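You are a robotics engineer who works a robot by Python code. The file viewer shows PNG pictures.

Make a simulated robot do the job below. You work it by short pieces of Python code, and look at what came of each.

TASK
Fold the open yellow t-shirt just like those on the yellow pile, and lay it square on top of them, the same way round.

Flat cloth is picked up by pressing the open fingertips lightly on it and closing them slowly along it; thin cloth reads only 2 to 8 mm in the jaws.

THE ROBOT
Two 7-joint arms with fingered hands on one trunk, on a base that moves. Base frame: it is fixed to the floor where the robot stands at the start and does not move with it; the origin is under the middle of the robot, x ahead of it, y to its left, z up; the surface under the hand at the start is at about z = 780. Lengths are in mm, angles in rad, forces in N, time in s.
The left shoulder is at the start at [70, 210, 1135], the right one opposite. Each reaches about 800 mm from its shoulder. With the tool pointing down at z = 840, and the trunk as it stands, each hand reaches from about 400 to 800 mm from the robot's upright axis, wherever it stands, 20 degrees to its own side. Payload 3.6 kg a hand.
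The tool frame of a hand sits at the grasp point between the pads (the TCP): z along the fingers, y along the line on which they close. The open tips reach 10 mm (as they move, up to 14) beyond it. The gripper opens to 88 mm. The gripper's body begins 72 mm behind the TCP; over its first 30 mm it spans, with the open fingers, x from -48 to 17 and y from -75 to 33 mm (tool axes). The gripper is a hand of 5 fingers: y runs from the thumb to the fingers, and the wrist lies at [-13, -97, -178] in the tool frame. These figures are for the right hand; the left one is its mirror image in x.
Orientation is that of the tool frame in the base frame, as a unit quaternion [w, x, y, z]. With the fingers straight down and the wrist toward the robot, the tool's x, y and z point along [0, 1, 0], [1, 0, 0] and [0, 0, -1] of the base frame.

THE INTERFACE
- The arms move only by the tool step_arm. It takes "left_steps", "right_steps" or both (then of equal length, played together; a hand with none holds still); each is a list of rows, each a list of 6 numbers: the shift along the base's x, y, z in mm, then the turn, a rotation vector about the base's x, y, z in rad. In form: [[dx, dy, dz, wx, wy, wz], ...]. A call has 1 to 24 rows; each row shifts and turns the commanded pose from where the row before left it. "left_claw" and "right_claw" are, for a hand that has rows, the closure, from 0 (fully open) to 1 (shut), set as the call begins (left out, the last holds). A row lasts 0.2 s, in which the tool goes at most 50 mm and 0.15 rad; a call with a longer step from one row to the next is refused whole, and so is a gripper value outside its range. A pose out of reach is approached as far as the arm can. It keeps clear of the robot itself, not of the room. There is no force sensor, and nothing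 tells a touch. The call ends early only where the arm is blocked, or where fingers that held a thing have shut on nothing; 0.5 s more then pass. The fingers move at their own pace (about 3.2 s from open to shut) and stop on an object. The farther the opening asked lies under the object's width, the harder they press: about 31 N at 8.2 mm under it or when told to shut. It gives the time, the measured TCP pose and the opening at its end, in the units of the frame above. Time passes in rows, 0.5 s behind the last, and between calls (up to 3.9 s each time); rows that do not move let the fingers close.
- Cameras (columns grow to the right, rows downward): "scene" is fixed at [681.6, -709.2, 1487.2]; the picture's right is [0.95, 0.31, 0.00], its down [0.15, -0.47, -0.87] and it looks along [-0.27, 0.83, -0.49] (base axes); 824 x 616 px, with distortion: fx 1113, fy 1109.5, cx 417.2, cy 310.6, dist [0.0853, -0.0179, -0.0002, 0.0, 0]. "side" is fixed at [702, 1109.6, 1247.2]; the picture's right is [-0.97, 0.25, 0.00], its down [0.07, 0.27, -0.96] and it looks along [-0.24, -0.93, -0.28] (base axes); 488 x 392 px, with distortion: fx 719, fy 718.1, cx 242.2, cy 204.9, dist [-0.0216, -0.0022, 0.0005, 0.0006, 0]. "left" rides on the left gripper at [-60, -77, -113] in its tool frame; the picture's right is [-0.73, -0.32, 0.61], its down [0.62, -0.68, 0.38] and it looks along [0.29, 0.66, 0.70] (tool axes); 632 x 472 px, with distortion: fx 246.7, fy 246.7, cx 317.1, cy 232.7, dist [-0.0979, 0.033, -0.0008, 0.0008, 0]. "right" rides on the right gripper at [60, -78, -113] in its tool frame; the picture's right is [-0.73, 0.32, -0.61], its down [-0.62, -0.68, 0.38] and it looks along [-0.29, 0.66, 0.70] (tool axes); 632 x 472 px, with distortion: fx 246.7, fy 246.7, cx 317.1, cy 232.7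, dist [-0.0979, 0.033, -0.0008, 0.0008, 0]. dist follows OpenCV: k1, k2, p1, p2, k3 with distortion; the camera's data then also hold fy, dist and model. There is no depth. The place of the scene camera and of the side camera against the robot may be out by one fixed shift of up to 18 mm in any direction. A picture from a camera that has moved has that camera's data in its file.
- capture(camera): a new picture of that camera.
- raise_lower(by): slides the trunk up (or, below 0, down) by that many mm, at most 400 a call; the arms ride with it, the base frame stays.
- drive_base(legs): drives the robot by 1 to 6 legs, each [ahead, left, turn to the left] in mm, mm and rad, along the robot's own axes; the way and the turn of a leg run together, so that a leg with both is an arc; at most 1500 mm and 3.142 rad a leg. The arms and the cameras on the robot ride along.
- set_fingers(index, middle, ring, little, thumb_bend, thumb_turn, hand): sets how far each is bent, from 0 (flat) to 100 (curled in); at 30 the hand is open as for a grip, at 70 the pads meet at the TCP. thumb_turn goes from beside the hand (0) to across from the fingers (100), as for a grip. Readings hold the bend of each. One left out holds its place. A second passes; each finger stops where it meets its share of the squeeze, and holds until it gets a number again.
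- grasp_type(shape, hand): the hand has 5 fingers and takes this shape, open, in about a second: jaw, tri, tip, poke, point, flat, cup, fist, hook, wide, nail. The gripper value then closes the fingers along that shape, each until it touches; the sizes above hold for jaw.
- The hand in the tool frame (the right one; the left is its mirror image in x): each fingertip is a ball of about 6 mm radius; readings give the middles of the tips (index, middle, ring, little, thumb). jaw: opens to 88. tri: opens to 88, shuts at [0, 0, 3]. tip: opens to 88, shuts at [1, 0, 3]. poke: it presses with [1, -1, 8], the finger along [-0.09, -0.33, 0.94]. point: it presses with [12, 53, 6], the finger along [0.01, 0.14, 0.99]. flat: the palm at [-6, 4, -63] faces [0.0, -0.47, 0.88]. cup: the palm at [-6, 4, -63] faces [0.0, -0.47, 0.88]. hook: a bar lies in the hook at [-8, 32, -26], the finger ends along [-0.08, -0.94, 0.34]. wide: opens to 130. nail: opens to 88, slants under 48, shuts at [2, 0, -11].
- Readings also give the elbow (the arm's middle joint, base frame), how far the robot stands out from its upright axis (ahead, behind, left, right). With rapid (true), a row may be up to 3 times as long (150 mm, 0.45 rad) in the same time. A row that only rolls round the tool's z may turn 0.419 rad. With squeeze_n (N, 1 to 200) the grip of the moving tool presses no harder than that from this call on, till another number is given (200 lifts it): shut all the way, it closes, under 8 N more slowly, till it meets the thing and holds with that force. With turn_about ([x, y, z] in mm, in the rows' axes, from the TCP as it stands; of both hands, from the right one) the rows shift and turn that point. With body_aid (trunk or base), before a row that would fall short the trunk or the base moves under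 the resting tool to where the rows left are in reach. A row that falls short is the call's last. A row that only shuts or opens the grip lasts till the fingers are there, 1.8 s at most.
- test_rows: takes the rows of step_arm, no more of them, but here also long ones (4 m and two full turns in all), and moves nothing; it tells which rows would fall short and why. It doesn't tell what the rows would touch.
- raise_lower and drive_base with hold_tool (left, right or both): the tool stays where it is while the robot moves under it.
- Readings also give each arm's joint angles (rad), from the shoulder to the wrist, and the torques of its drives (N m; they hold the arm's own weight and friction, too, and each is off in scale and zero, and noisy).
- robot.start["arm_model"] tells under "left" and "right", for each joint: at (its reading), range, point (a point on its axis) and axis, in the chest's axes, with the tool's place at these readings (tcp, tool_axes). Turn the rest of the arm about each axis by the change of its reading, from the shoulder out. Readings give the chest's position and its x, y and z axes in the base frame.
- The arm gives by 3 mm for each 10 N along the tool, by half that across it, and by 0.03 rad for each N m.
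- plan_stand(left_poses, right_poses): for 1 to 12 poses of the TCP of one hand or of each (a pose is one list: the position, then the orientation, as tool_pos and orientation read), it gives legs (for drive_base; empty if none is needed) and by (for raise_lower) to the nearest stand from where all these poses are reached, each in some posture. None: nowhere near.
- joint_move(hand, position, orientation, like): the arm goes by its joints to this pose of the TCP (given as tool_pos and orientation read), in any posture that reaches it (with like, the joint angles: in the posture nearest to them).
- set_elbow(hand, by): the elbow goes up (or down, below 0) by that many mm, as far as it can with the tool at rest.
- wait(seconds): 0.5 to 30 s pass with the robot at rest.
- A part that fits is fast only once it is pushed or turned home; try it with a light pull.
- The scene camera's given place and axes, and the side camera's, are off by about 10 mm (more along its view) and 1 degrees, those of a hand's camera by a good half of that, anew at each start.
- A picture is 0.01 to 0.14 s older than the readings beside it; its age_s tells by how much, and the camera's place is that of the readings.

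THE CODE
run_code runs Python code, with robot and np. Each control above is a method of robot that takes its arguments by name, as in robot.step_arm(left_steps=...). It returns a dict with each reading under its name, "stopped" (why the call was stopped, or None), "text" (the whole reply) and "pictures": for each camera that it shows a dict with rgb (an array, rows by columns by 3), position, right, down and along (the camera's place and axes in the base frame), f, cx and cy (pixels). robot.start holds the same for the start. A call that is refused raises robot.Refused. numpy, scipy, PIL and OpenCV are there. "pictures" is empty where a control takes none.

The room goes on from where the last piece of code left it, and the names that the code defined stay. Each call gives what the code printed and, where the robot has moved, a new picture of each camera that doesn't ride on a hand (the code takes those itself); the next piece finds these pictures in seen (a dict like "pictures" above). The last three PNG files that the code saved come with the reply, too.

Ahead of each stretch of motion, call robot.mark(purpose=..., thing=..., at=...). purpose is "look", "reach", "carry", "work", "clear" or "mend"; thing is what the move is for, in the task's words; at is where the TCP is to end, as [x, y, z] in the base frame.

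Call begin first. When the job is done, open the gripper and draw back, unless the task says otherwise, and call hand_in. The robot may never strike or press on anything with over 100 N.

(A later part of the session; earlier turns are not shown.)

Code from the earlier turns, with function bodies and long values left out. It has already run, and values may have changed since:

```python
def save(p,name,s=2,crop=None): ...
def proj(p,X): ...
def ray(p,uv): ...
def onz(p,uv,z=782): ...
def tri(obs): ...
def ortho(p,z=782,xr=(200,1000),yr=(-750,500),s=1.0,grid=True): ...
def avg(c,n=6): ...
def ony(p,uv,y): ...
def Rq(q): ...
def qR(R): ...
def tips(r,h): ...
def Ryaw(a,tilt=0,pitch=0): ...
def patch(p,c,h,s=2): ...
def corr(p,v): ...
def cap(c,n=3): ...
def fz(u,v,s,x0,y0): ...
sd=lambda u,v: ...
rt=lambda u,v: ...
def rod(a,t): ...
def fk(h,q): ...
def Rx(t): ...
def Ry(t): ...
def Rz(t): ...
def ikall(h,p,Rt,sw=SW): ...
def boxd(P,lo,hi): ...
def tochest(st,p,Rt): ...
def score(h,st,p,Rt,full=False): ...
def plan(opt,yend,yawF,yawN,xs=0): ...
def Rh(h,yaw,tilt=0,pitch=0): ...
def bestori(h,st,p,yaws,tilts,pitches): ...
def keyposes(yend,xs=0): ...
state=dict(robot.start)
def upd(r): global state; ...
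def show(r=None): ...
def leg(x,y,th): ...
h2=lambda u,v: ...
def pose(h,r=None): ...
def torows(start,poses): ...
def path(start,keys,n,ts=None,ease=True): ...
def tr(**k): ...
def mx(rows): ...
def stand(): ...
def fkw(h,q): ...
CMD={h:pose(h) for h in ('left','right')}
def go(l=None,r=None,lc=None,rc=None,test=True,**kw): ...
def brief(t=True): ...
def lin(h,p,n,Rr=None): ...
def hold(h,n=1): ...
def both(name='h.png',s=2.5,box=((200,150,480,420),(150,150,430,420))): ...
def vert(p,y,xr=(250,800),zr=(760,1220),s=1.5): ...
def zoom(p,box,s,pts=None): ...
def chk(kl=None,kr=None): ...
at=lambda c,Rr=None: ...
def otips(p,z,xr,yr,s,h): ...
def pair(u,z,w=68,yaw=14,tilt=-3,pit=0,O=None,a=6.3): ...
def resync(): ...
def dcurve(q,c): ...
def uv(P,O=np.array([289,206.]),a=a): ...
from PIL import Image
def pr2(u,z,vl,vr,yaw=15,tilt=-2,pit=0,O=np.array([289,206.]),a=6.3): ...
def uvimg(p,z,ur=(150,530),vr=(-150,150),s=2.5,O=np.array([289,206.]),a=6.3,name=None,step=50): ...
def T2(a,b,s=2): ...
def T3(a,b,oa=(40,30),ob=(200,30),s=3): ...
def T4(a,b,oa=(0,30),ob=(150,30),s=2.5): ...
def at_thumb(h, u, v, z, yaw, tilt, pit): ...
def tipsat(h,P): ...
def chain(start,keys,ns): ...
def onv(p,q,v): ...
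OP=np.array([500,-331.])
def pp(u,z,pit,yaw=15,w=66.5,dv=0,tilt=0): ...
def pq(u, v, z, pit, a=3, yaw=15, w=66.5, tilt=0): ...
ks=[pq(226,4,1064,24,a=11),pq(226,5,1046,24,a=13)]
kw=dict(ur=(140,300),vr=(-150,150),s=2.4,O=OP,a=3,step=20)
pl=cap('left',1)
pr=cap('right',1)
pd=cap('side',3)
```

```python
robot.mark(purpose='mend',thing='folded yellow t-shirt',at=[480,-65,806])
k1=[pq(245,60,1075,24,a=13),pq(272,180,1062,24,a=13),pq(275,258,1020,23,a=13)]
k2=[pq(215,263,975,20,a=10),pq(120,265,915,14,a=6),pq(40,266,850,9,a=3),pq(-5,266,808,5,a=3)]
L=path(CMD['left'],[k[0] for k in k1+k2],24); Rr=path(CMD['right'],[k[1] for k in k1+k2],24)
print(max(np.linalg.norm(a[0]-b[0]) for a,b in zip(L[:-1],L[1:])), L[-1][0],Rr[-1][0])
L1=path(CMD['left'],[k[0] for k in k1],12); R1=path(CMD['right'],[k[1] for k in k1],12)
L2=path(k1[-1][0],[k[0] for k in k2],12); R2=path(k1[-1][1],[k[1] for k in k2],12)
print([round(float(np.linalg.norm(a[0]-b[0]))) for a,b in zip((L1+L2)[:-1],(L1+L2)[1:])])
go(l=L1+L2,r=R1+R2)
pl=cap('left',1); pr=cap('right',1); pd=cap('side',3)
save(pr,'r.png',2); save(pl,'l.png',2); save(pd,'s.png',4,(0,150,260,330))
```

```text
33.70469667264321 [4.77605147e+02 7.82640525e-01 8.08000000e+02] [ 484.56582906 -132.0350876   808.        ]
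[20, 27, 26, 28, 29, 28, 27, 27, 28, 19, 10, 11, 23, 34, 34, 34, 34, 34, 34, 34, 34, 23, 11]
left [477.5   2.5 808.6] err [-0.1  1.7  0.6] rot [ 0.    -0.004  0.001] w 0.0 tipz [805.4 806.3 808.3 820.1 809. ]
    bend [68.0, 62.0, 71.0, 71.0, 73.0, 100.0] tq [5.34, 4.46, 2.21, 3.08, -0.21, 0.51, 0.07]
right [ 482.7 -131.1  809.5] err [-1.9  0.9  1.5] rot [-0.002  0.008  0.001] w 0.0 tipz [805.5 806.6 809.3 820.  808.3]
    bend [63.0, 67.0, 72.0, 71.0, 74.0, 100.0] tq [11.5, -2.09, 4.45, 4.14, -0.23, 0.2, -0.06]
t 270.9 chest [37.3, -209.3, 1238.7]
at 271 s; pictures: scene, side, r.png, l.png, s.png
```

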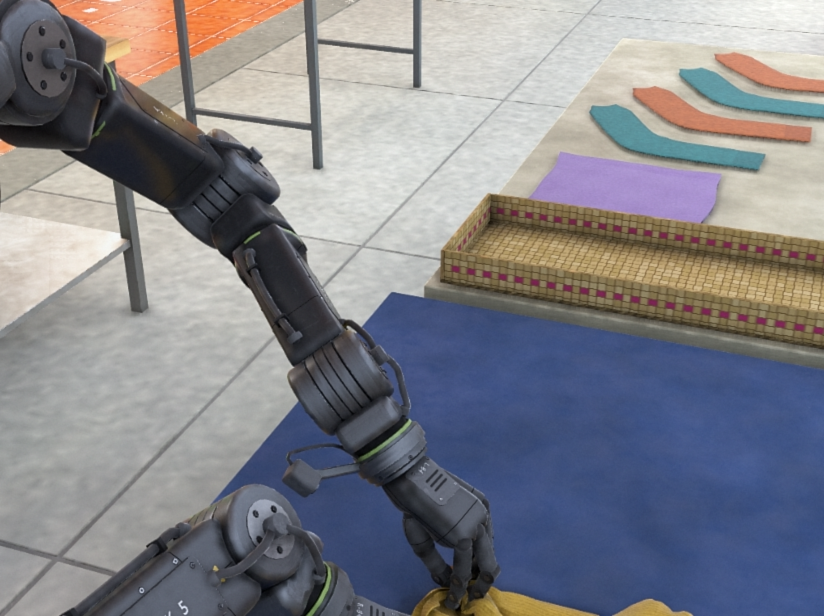

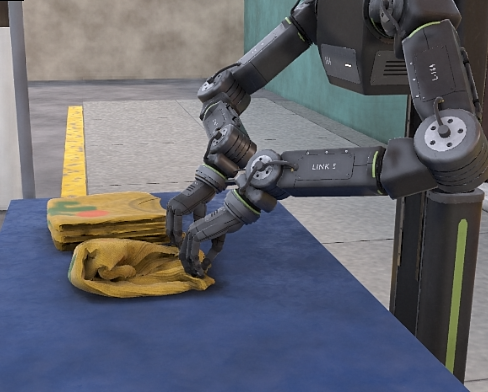

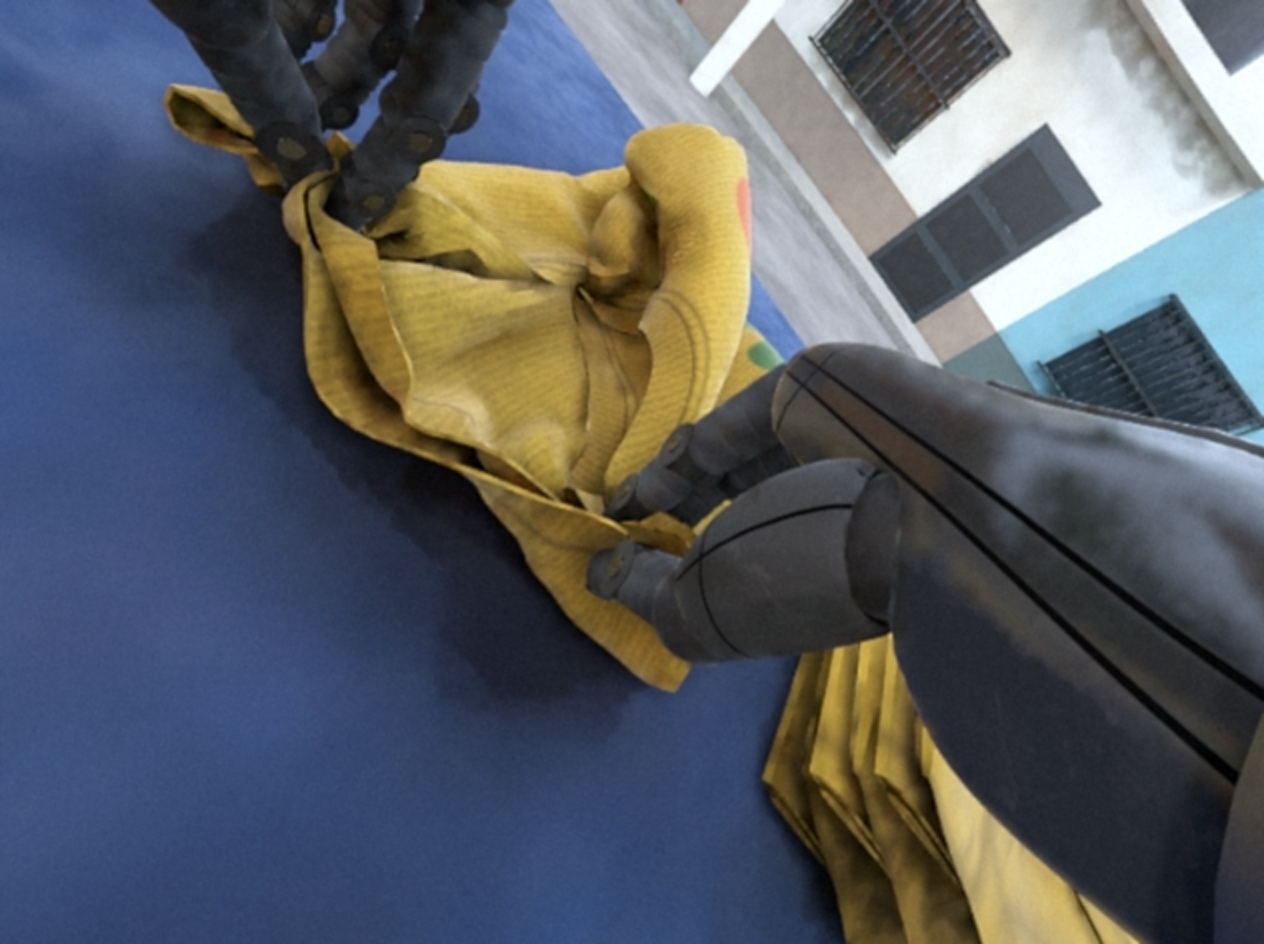

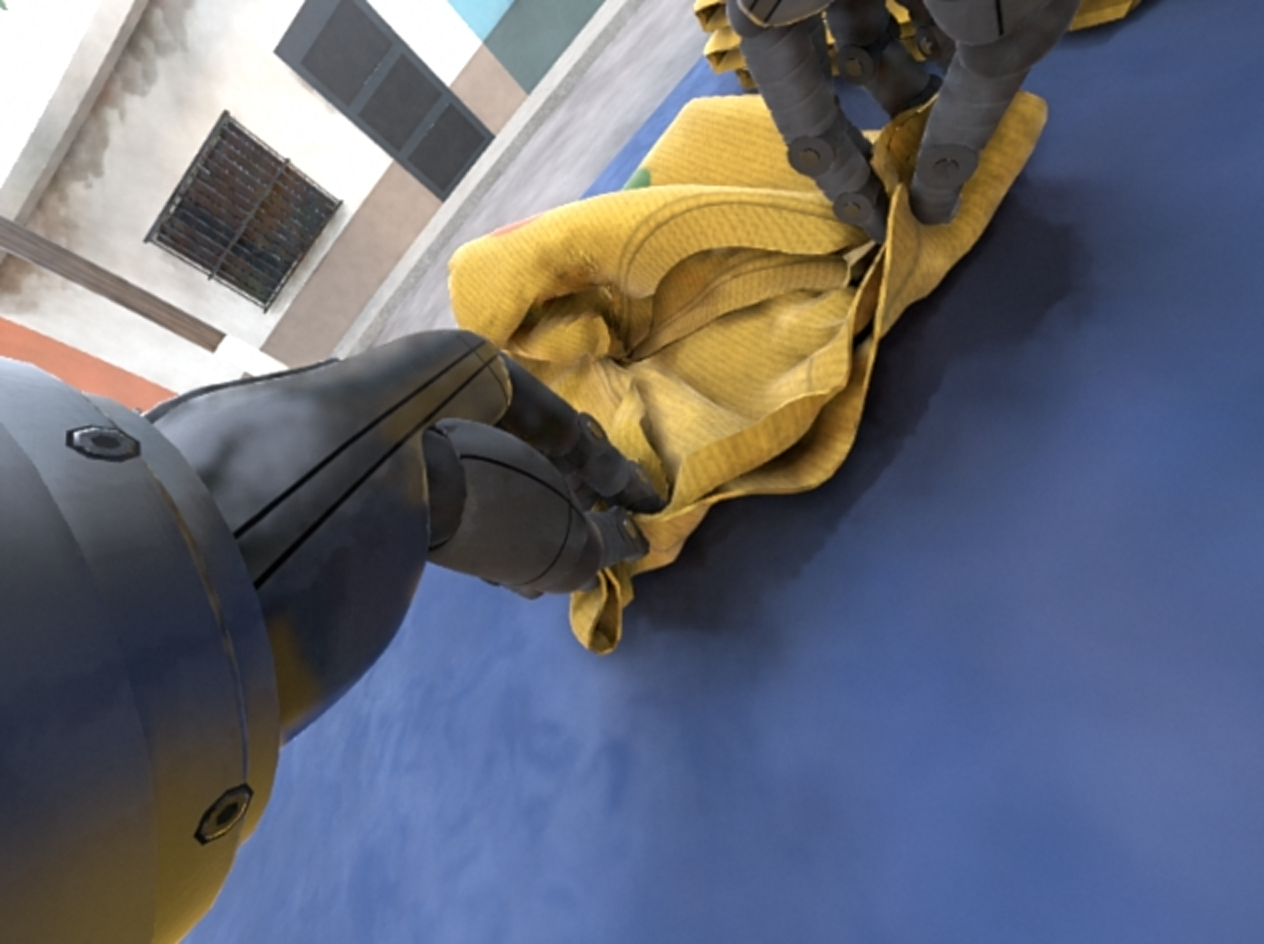

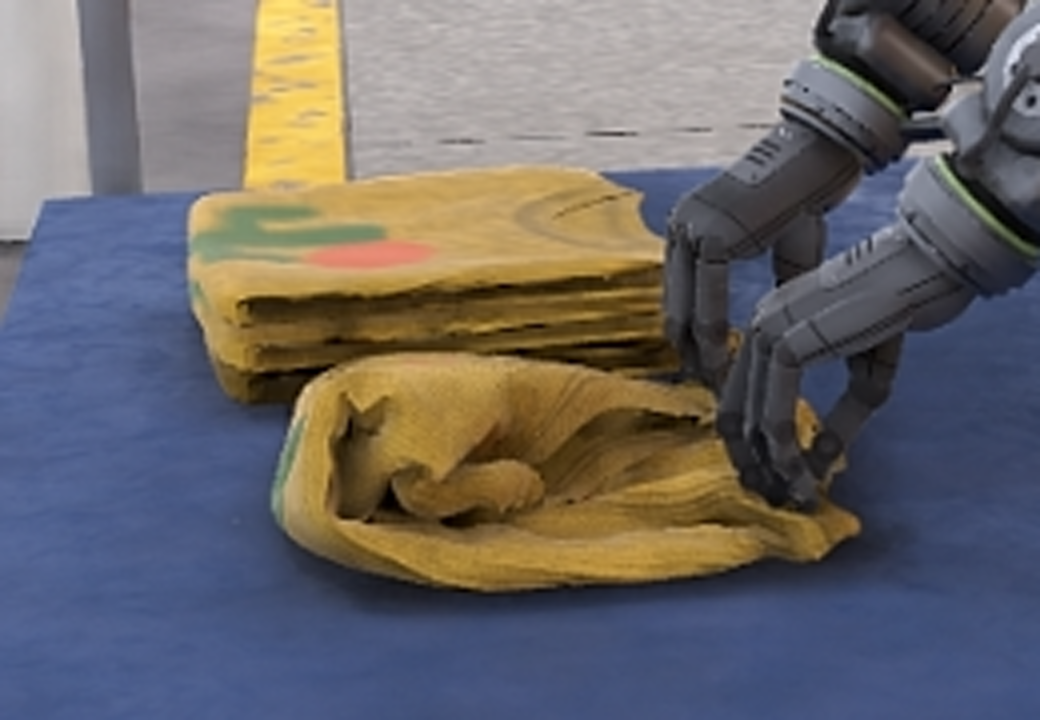

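```python
OT=np.array([480.,-65.])   # packet frame on the table: u along heading 3 deg
def uvT(P): return uv(P,OT,np.radians(3))
def hp(h,u,v,z,yaw,tilt=0,pit=0):
    # yaw: inward turn of the hand against the packet's axis
    return pr2(u,z,v,v,yaw,tilt,pit,O=OT,a=3)[0 if h=='left' else 1]
print([np.round(uvT(state[h+'_tool_pos']),1) for h in ('left','right')])
robot.mark(purpose='mend',thing='left shoulder of the yellow t-shirt',at=[545,10,935])
keys=[hp('left',-8,67,806,15,0,4),hp('left',-24,68,804,15,0,2),hp('left',-32,69,812,15,0,2),hp('left',-20,72,880,15,0,4),hp('left',60,76,935,15,0,6)]
L=chain(CMD['left'],keys,[2,3,1,2,3])
go(l=L,lc=0.6)
pl=cap('left',3); pr=cap('right',3); pd=cap('side',3)
save(pr,'r.png',2); save(pl,'l.png',2); save(pd,'s.png',5,(30,170,250,320))
```

```text
[array([ 1. , 67.5]), array([ -0.8, -66.2])]
left [536.3  15.2 935.3] err [0.4 1.2 0.3] rot [0.    0.005 0.001] w 37.0 tipz [934.2 935.2 937.5 948.  930.6]
    bend [54.0, 54.0, 54.0, 54.0, 53.0, 100.0] tq [7.32, 4.49, 3.07, 2.12, -0.29, 0.56, 0.11]
right [ 482.7 -131.2  809.5] err [-1.9  0.8  1.5] rot [-0.002  0.008  0.001] w 0.0 tipz [805.5 806.6 809.3 820.  808.3]
    bend [63.0, 67.0, 72.0, 71.0, 74.0, 100.0] tq [11.46, -2.52, 4.89, 4.01, -0.25, 0.06, -0.02]
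t 274.4 chest [37.7, -209.2, 1239.8]
at 275 s; pictures: scene, side, r.png, l.png, s.png
```

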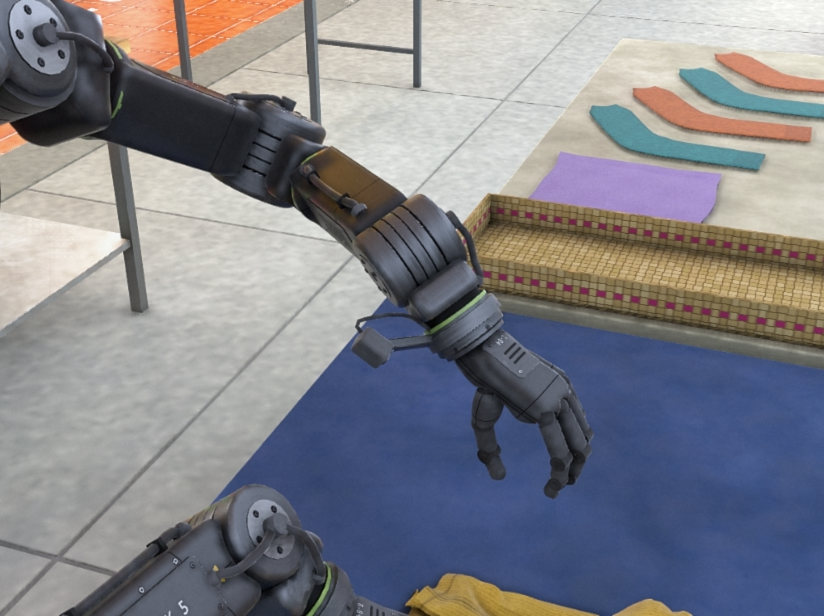

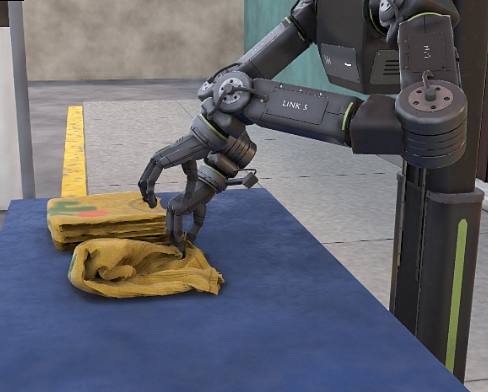

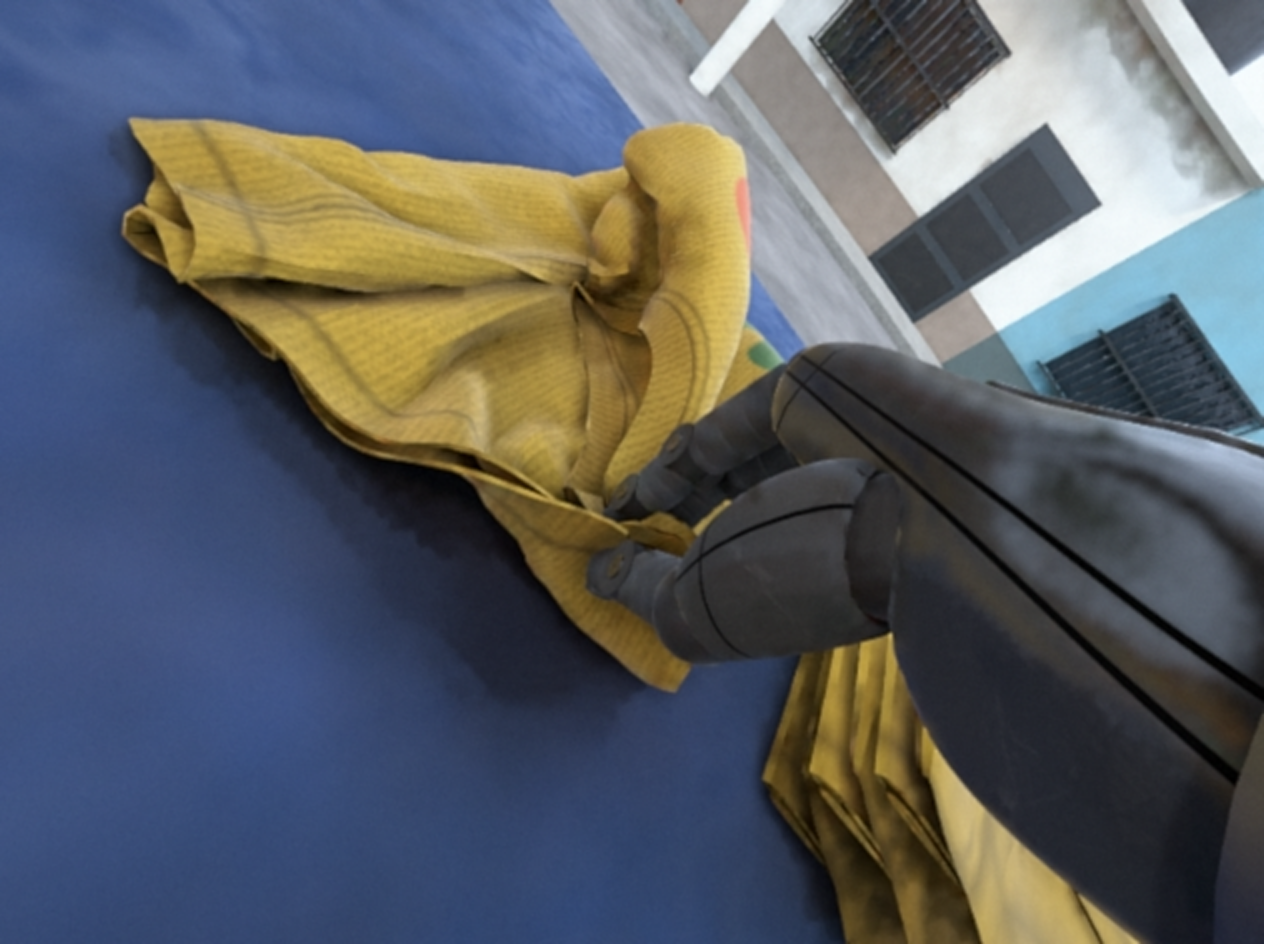

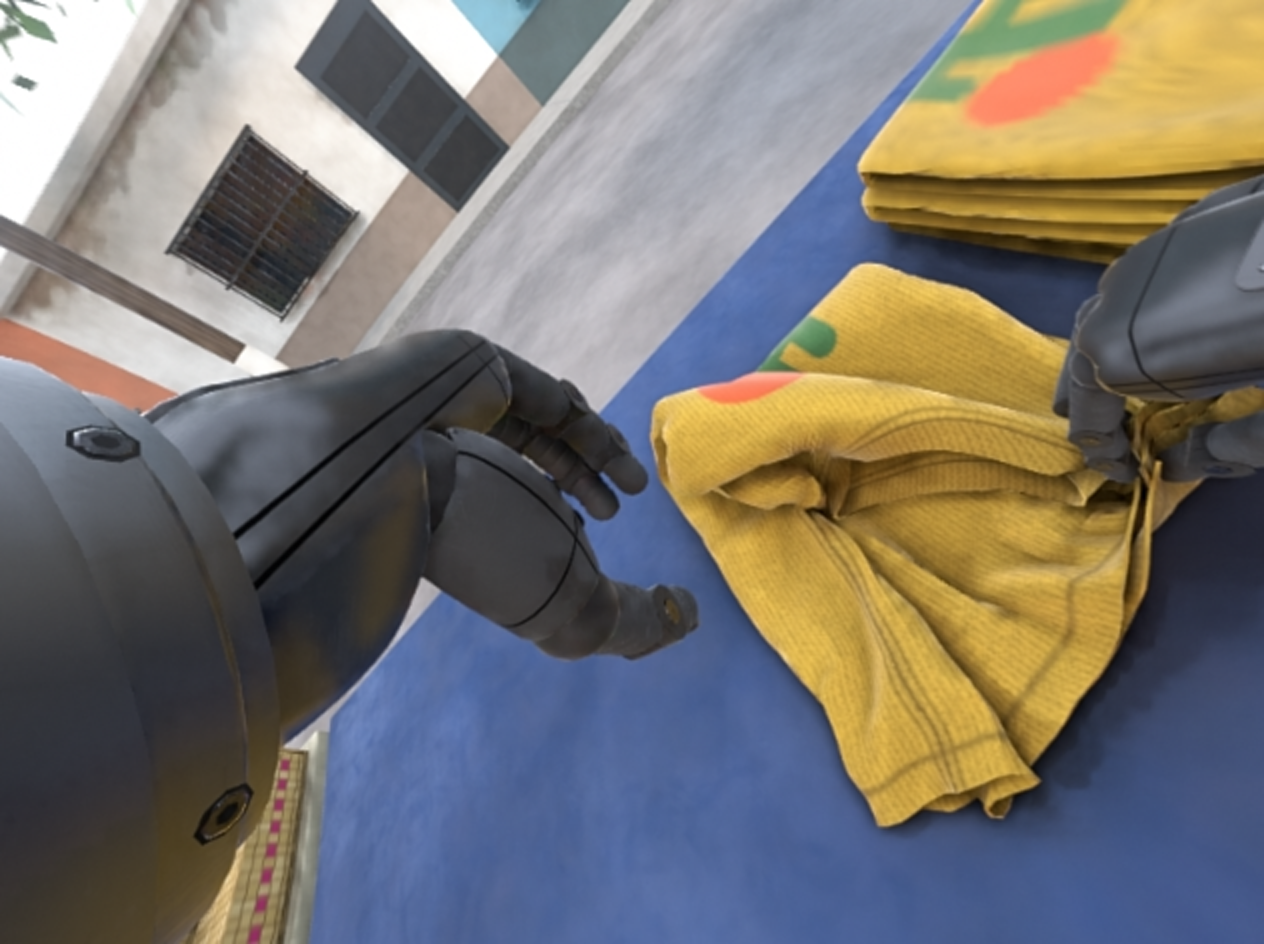

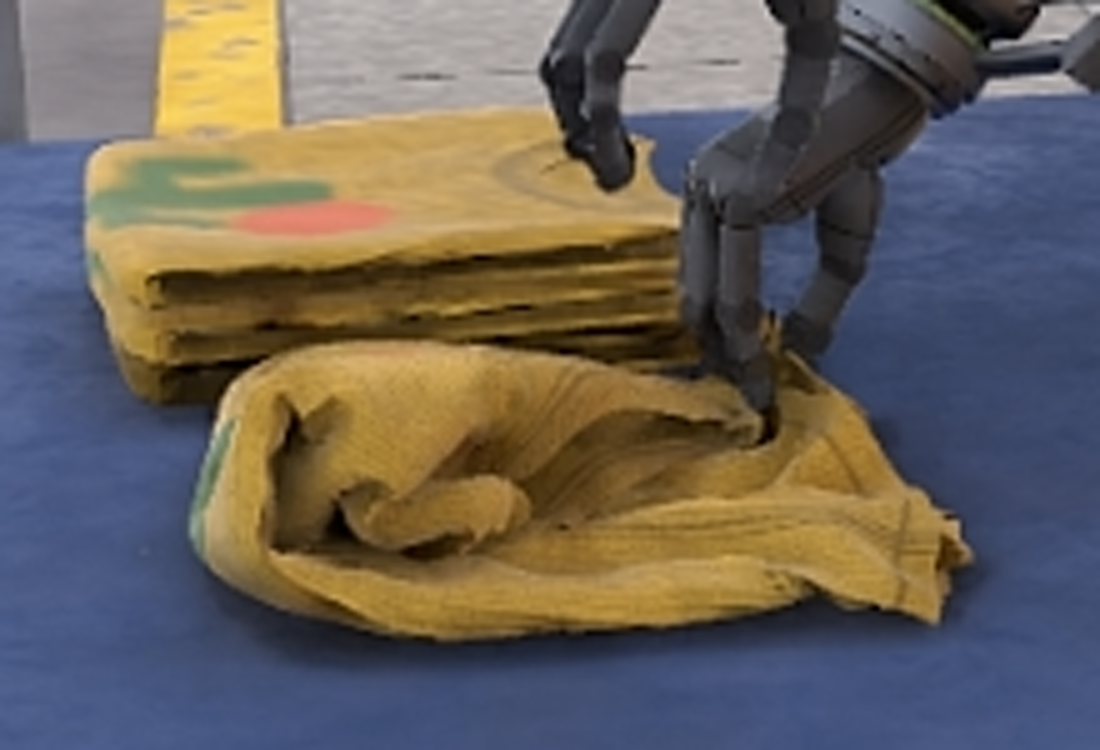

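```python
pl=cap('left',5); pr=cap('right',5); pd=cap('side',6)
def TT(r=None,l=None,s=None):
    obs=[]
    if r is not None: obs.append((pr,(np.array(r)+.5)/2-.5))
    if l is not None: obs.append((pl,(np.array(l)+.5)/2-.5))
    if s is not None: obs.append((pd,(np.array(s)+.5)/5-.5+np.array([30,170])))
    P=tri(obs); P=P[0] if isinstance(P,tuple) else P
    return np.round([*uvT(P),P[2]],1)
print('collar tip',TT((578,288),(832,517)))
print('hem left corner',TT((131,119),(881,826)))
print('hem seam',TT((185,282),(1038,782)))
print('R collar tip',TT((566,489),(1075,478)))
print('sun',TT((742,210),(752,385)))
print('neck kink',TT((640,328),(850,462)))
print('lump tip',TT((592,262),(795,500)))
save(pl,'l.png',6,(310,170,510,300)); save(pr,'r.png',7,(240,50,400,210))
kw=dict(ur=(-60,280),vr=(-170,130),s=2.4,O=OT,a=3)
Image.fromarray(np.concatenate([uvimg(pl,790,**kw),uvimg(pl,825,**kw)],1)).save('o.png')
```

```text
collar tip [103.9  23.6 790.4]
hem left corner [ -6.8 116.2 783.5]
hem seam [-30.4  57.8 792.2]
R collar tip [ 21.3 -43.7 796.8]
sun [149.7   0.9 855.2]
neck kink [114.3  -6.6 795.9]
lump tip [125.6  30.6 793.4]
at 275 s; pictures: l.png, r.png, o.png
```

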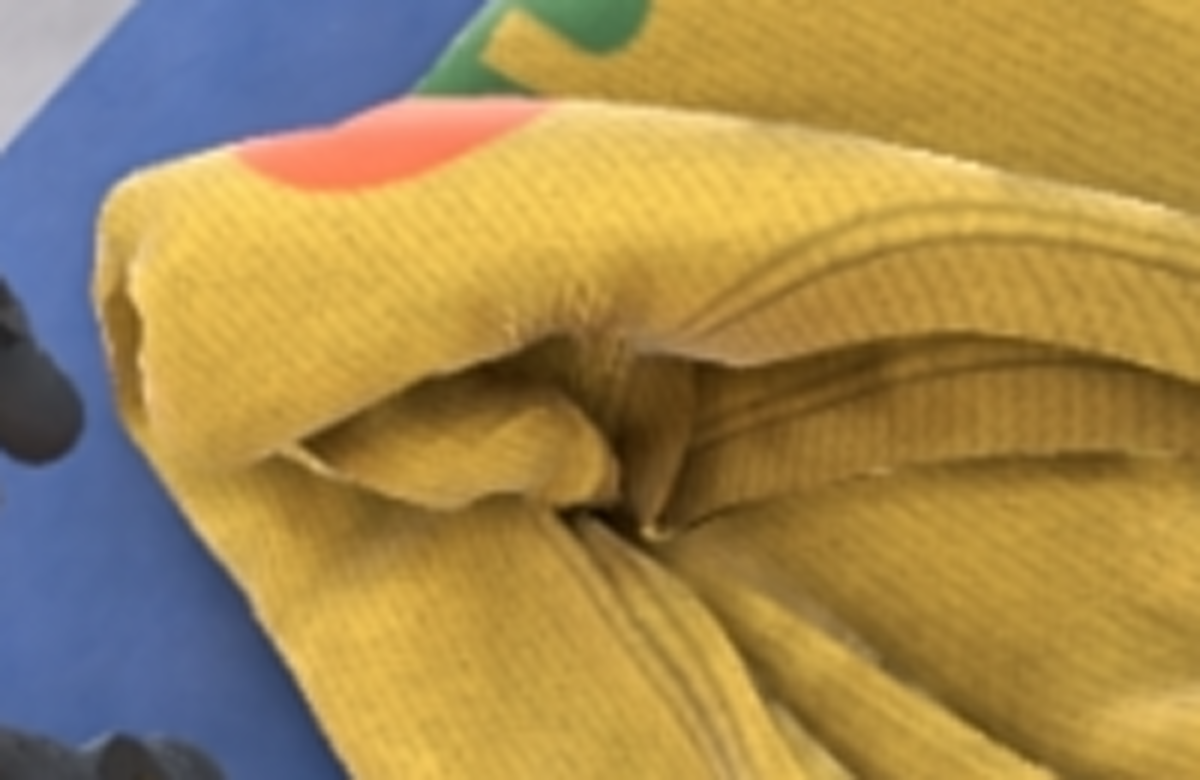

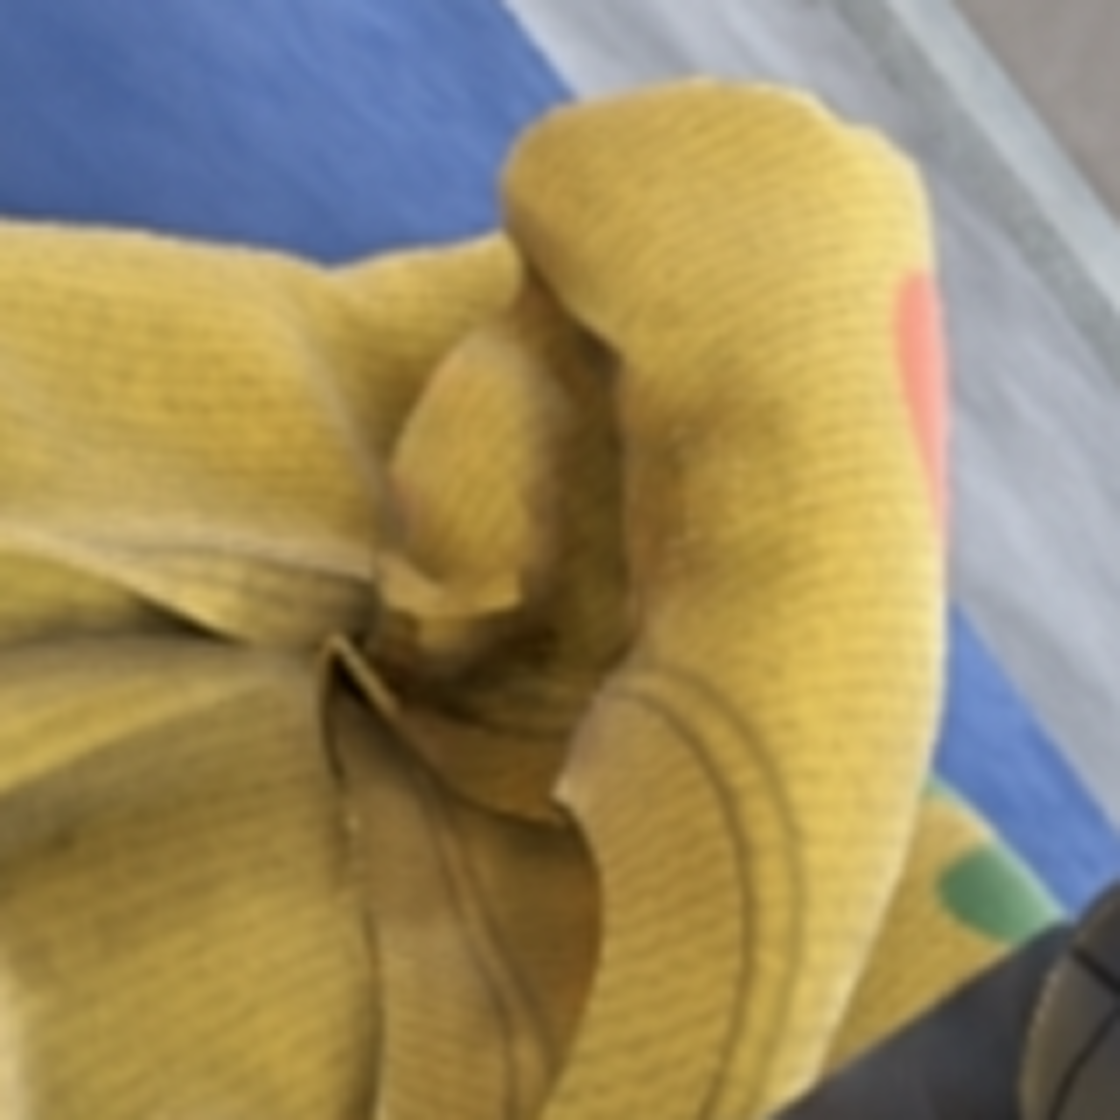

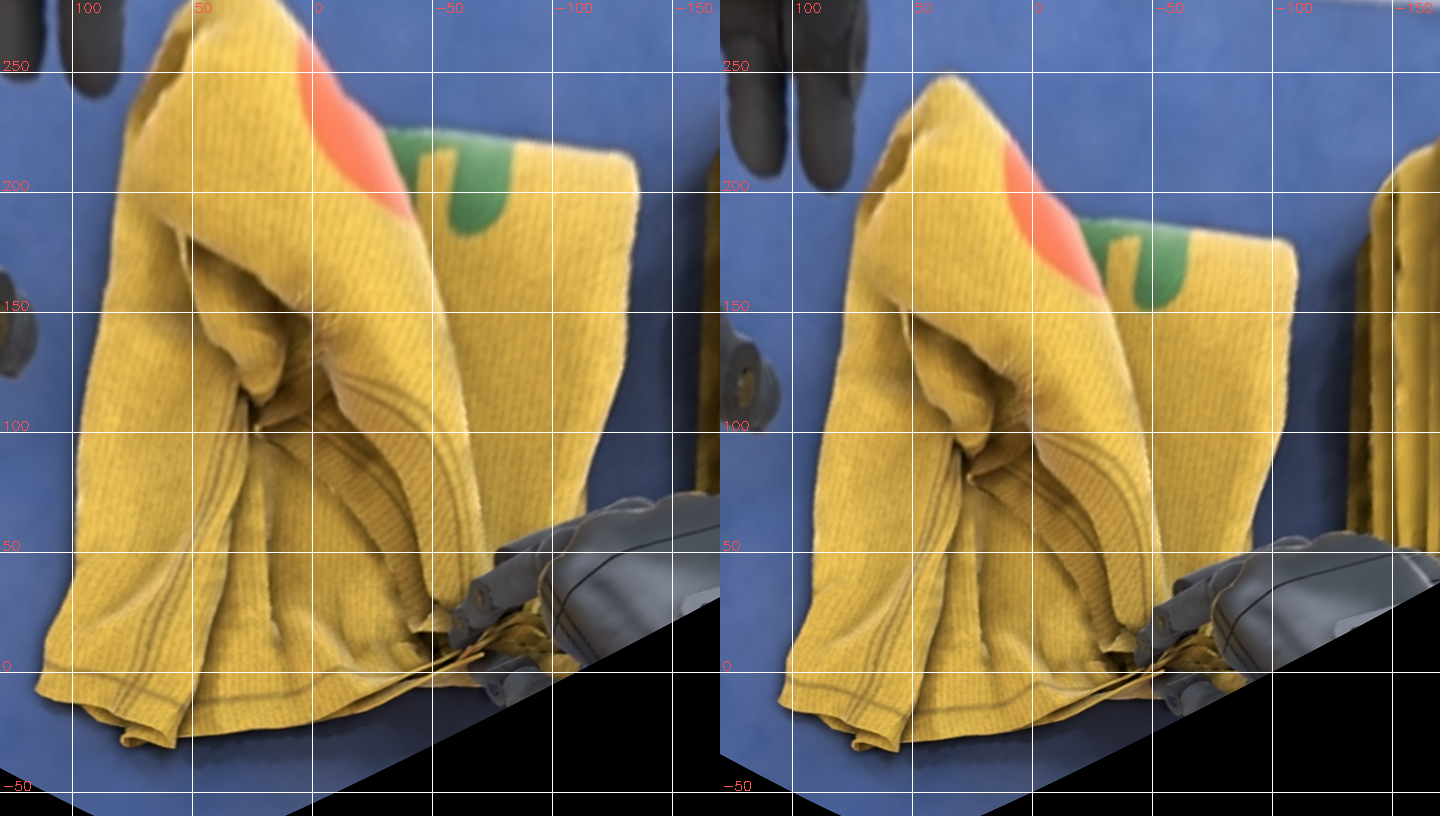

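```python
pl0=pl; pr0=pr; pd0=pd
robot.mark(purpose='mend',thing='left shoulder of the yellow t-shirt',at=[595,-2,885])
go(l=path(CMD['left'],[hp('left',118,58,885,42,0,8)],6))
pl=cap('left',5); pd=cap('side',3)
print(np.round(uvT(pl['position'])),pl['position'][2],np.round(uvT(pl0['position'])),pl0['position'][2])
save(pl,'l.png',2); save(pl,'l2.png',5,(280,180,520,380))
```

```text
left [5.952e+02 6.000e-01 8.849e+02] err [ 0.4  1.5 -0.1] rot [-0.003  0.001  0.001] w 37.0 tipz [884.8 885.8 888.  898.4 879.2]
    bend [54.0, 54.0, 54.0, 54.0, 53.0, 100.0] tq [9.1, 4.11, 3.31, 2.26, 0.02, 0.72, 0.1]
right [ 482.8 -131.1  809.5] err [-1.8  0.9  1.5] rot [-0.002  0.008  0.001] w 0.0 tipz [805.5 806.6 809.3 820.  808.3]
    bend [63.0, 67.0, 72.0, 71.0, 74.0, 100.0] tq [11.06, -2.31, 4.81, 3.87, -0.18, 0.1, 0.04]
t 276.5 chest [37.9, -209.2, 1239.8]
[10. 83.] 986.7604657368544 [-43.  47.] 1040.5236325017636
at 277 s; pictures: scene, side, l.png, l2.png
```

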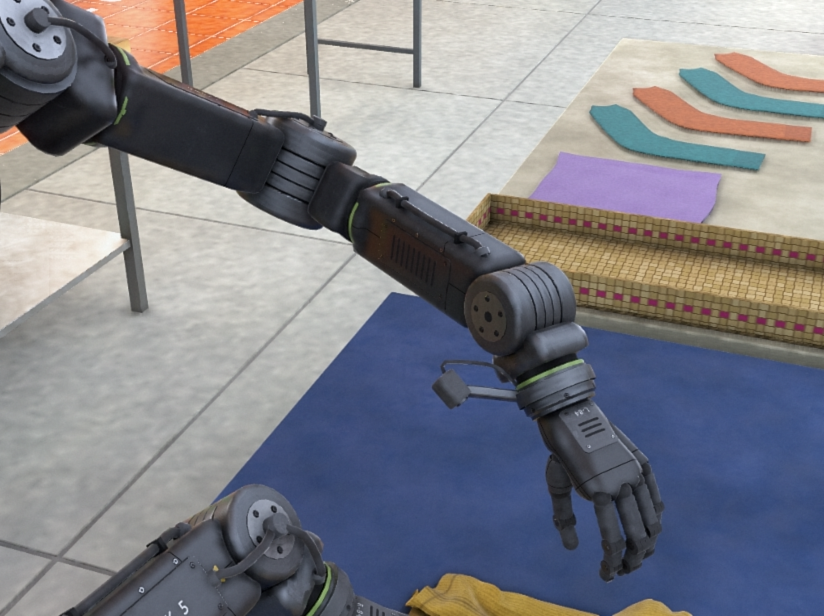

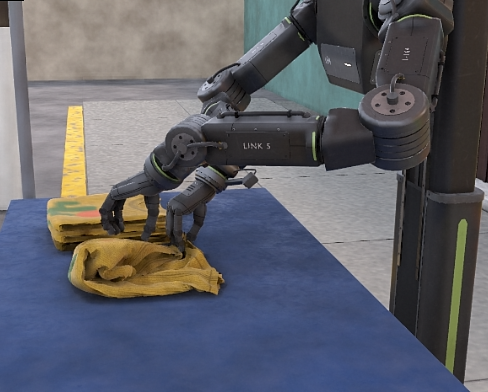

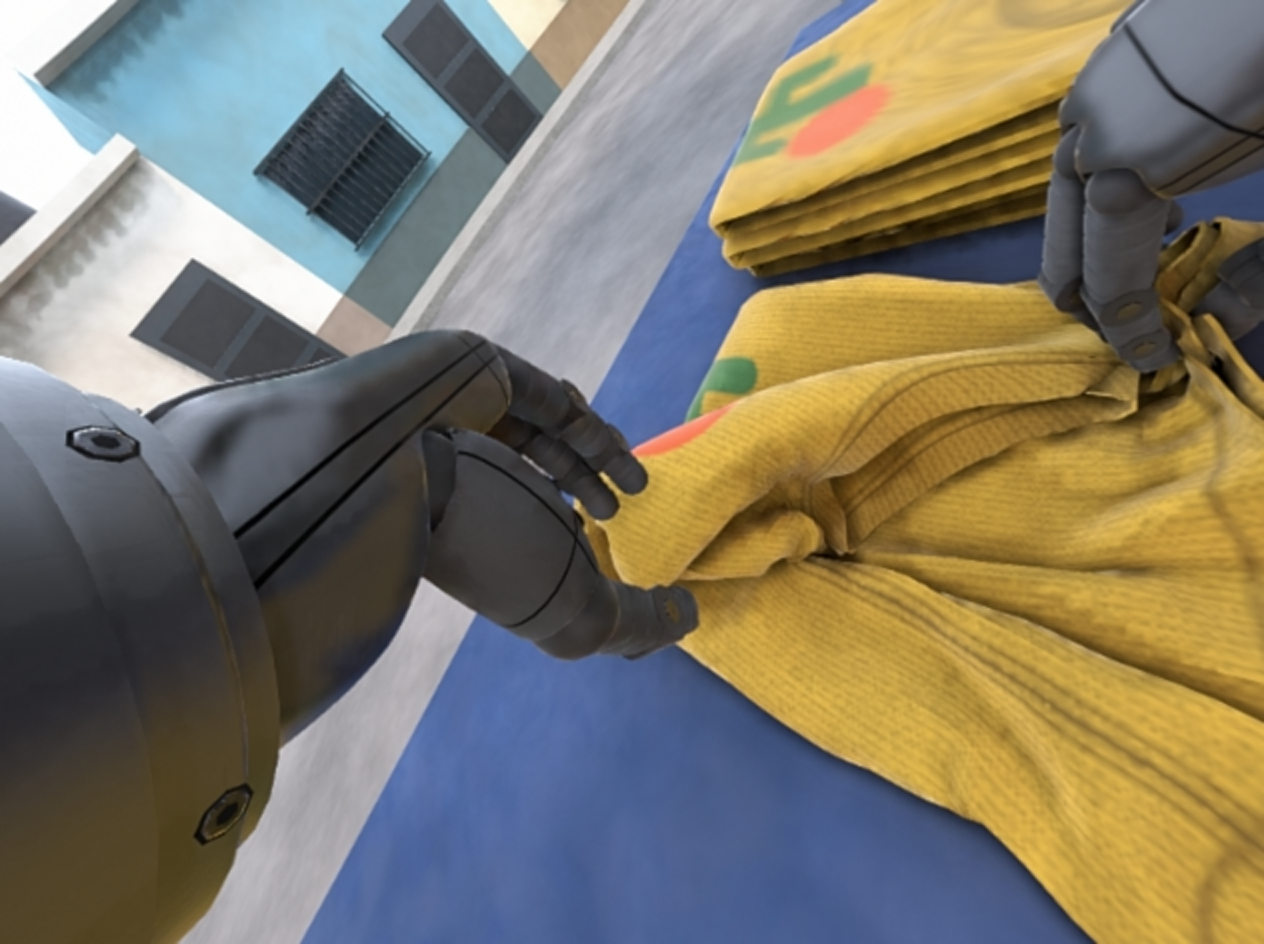

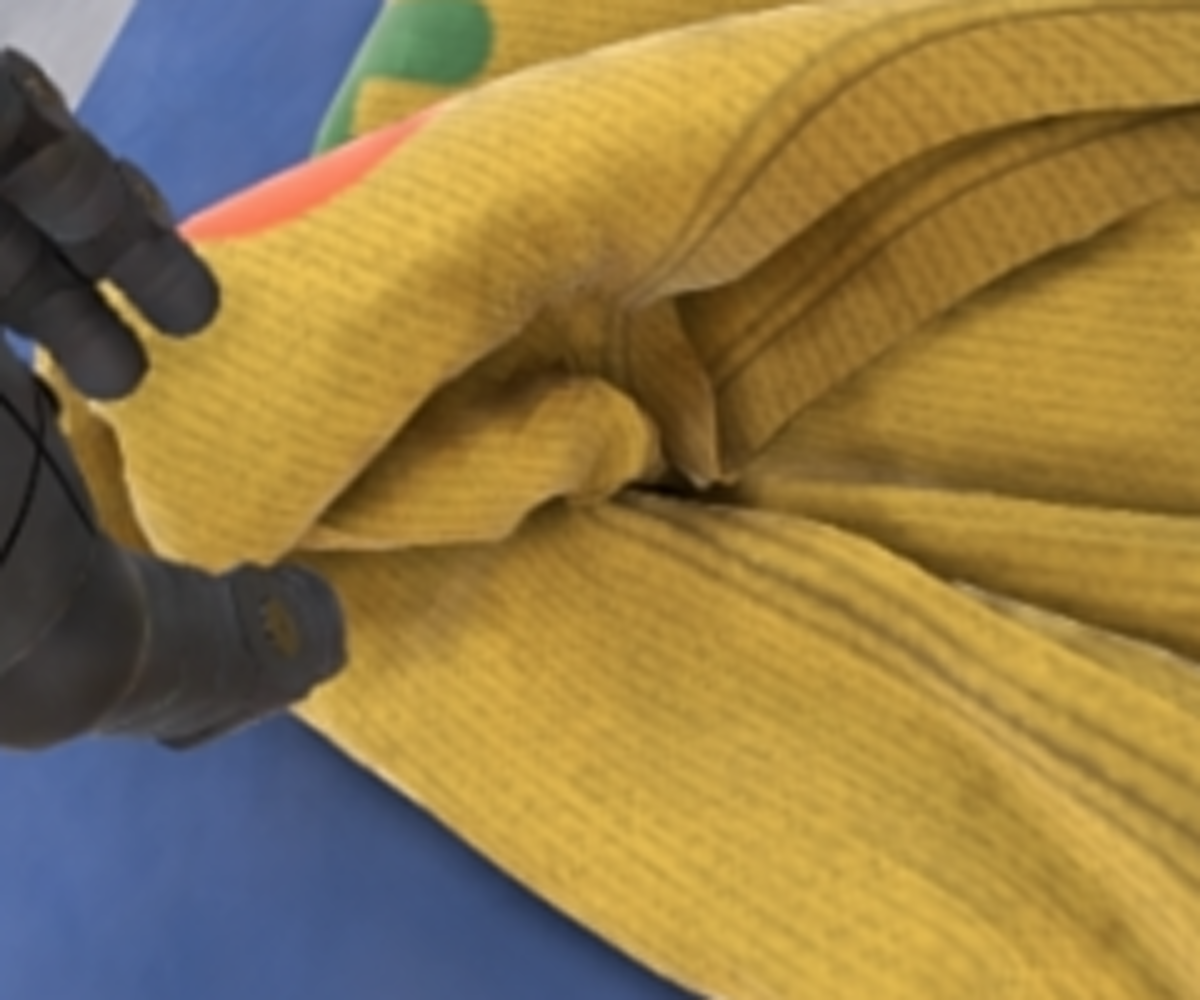

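```python
import cv2
from scipy import ndimage as ndi
def rays(p,box,s=1):
    xs,ys=np.meshgrid(np.arange(box[0],box[2],1/s),np.arange(box[1],box[3],1/s))
    q=np.stack([xs,ys],-1).reshape(-1,2)
    try:
        A=np.array(onz(p,q,700)).reshape(-1,3)
    except Exception:
        A=np.array([np.array(onz(p,x,700)).ravel() for x in q])
    d=A-np.array(p['position']); d/=np.linalg.norm(d,axis=1)[:,None]
    return d.reshape(xs.shape+(3,)),xs.astype(np.float32),ys.astype(np.float32)
def gray(p):
    g=np.asarray(p['rgb'],np.float32)[...,:2].mean(-1); return np.log(g+10)
def sweep(p,others,box,zs,win=3.0):
    d,xs,ys=rays(p,box); C=np.array(p['position'])
    hpf=lambda a:a-ndi.gaussian_filter(a,2.5)
    A=hpf(ndi.gaussian_filter(cv2.remap(gray(p),xs,ys,cv2.INTER_LINEAR),0.6))
    S=[]
    for z in zs:
        P=C+d*((z-C[2])/d[...,2:3]); sc=0
        for o in others:
            q=np.array(proj(o,P.reshape(-1,3))).reshape(xs.shape+(2,)).astype(np.float32)
            B=hpf(ndi.gaussian_filter(cv2.remap(gray(o),q[...,0],q[...,1],cv2.INTER_LINEAR),0.4))
            f=lambda a:ndi.gaussian_filter(a,win)
            sc=sc+f(A*B)/np.sqrt(f(A*A)*f(B*B)+1e-9)
        S.append(sc/len(others))
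    S=np.array(S); S2=ndi.gaussian_filter(S,(0.7,1.5,1.5)); k=S2.argmax(0)
    Z=np.array(zs)[k]; P=C+d*((Z-C[2])/d[...,2])[...,None]
    return Z,S2.max(0),P
box=(290,180,520,340)
Z,Q,P=sweep(pl,[pl0],box,np.arange(778,872,1.0))
col=cv2.applyColorMap(np.uint8(np.clip((Z-778)/90*255,0,255)),cv2.COLORMAP_TURBO)[...,::-1].copy(); col[Q<0.35]=0
im=np.uint8(pl['rgb'])[box[1]:box[3],box[0]:box[2]]
big=cv2.resize(im,None,fx=6,fy=6,interpolation=cv2.INTER_CUBIC)
for y in range(5,Z.shape[0],10):
    for x in range(6,Z.shape[1],14):
        if Q[y,x]>0.35:
            u_,v_=uvT(P[y,x]); cv2.circle(big,(x*6+3,y*6+3),2,(255,0,0),-1)
            cv2.putText(big,'%d,%d'%(u_,v_),(x*6-25,y*6-3),0,0.42,(0,0,0),1); cv2.putText(big,'%d'%Z[y,x],(x*6-12,y*6+18),0,0.45,(160,0,0),1)
Image.fromarray(big).save('d.png'); Image.fromarray(cv2.resize(col,None,fx=4,fy=4,interpolation=cv2.INTER_NEAREST)).save('z.png')
```

```text
at 277 s; pictures: d.png, z.png
```

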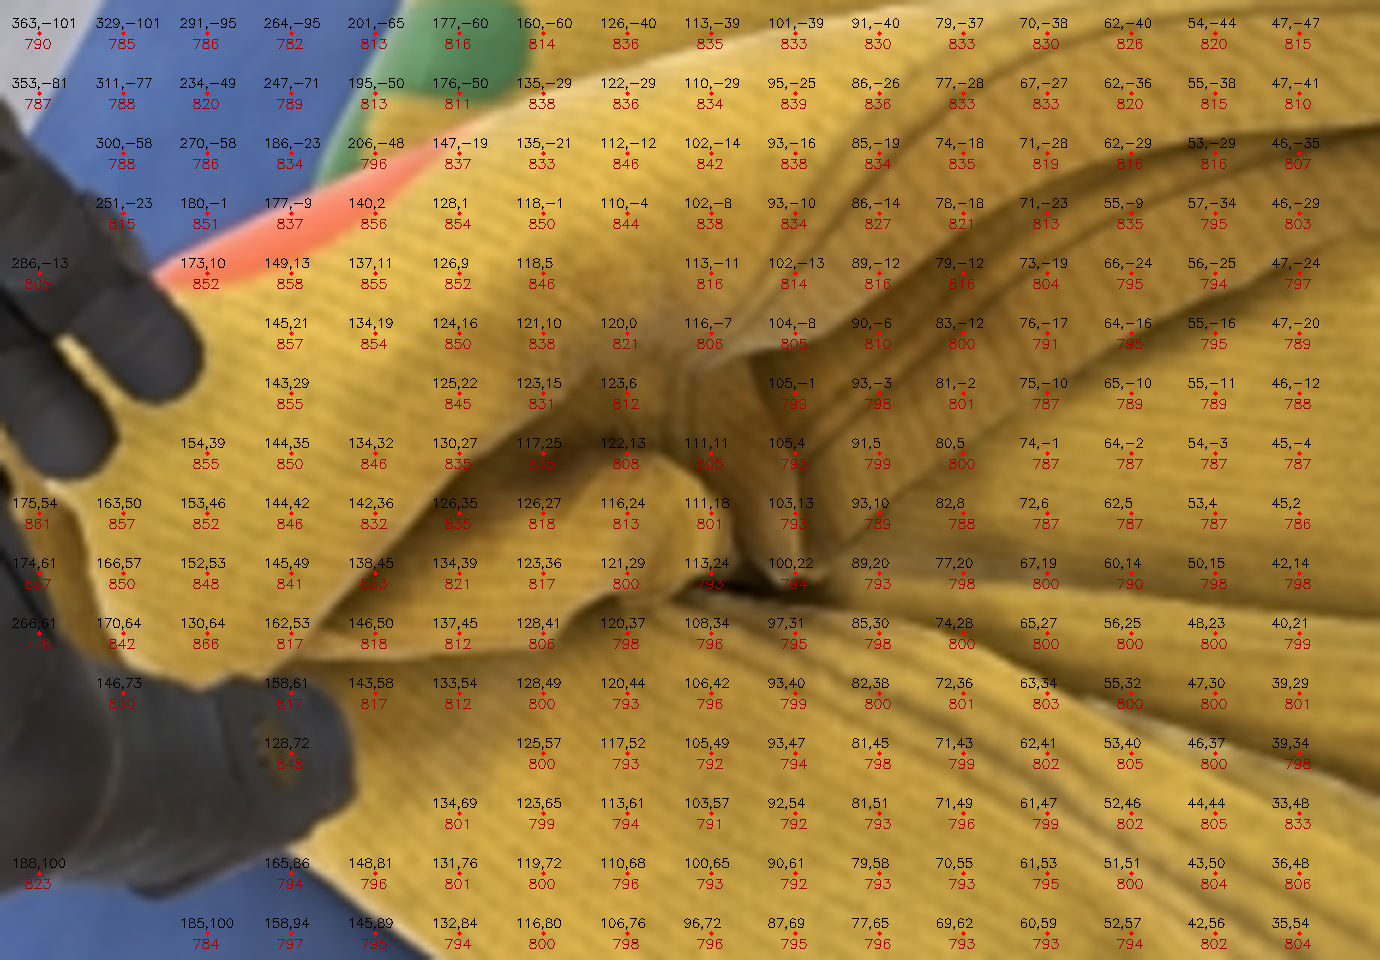

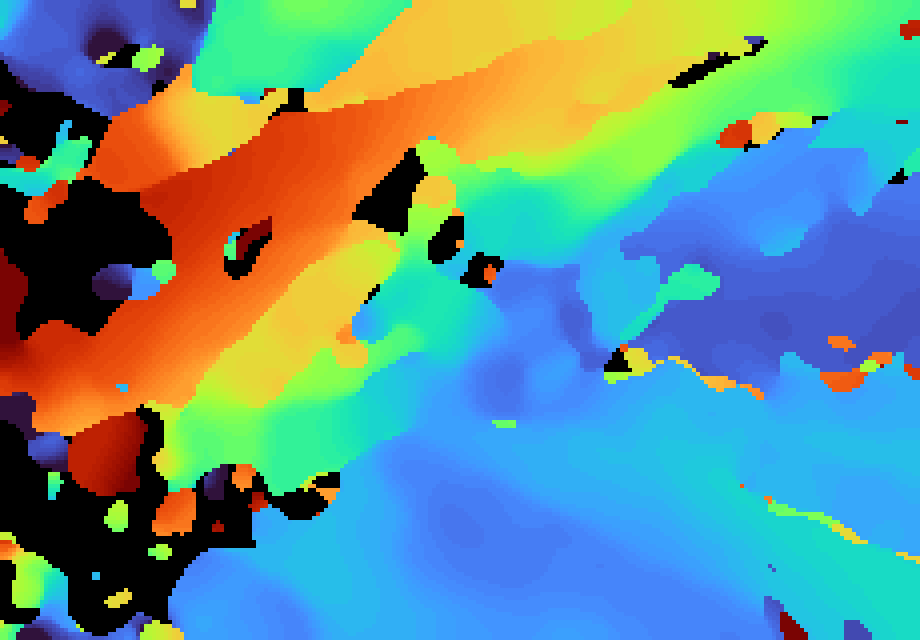

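```python
robot.mark(purpose='mend',thing='left shoulder of the yellow t-shirt',at=[607,-21,808])
keys=[hp('left',106,62,850,47,0,4),hp('left',110,58,829,49,0,2),hp('left',128,38,826,49,0,2),hp('left',129,37,808,49,0,2)]
go(l=chain(CMD['left'],keys,[2,2,3,2]),lc=0.68)
T=tips(state,'left'); print([(np.round(uvT(t)).tolist(),round(float(t[2]),1)) for t in T])
pl=cap('left',3); pr=cap('right',3); pd=cap('side',3)
save(pl,'l.png',4,(220,150,500,400)); save(pr,'r.png',5,(220,30,420,230)); save(pd,'s.png',5,(30,170,250,320))
```

```text
left [606.9 -19.6 808. ] err [0.  1.7 0. ] rot [-0.    -0.003 -0.001] w 27.5 tipz [805.2 805.4 808.5 819.6 804.1]
    bend [57.0, 57.0, 57.0, 57.0, 58.0, 100.0] tq [9.06, 3.15, 2.59, 2.38, 0.07, 0.63, 0.1]
right [ 482.8 -131.2  809.6] err [-1.8  0.8  1.6] rot [-0.002  0.008  0.001] w 0.0 tipz [805.6 806.7 809.4 820.1 808.4]
    bend [63.0, 67.0, 72.0, 71.0, 74.0, 100.0] tq [11.03, -2.0, 4.69, 2.95, -0.27, 0.08, -0.02]
t 279.6 chest [37.9, -209.4, 1239.8]
[([139.0, 20.0], 805.2), ([149.0, 29.0], 805.4), ([160.0, 39.0], 808.5), ([170.0, 46.0], 819.6), ([115.0, 55.0], 804.1)]
at 281 s; pictures: scene, side, l.png, r.png, s.png
```

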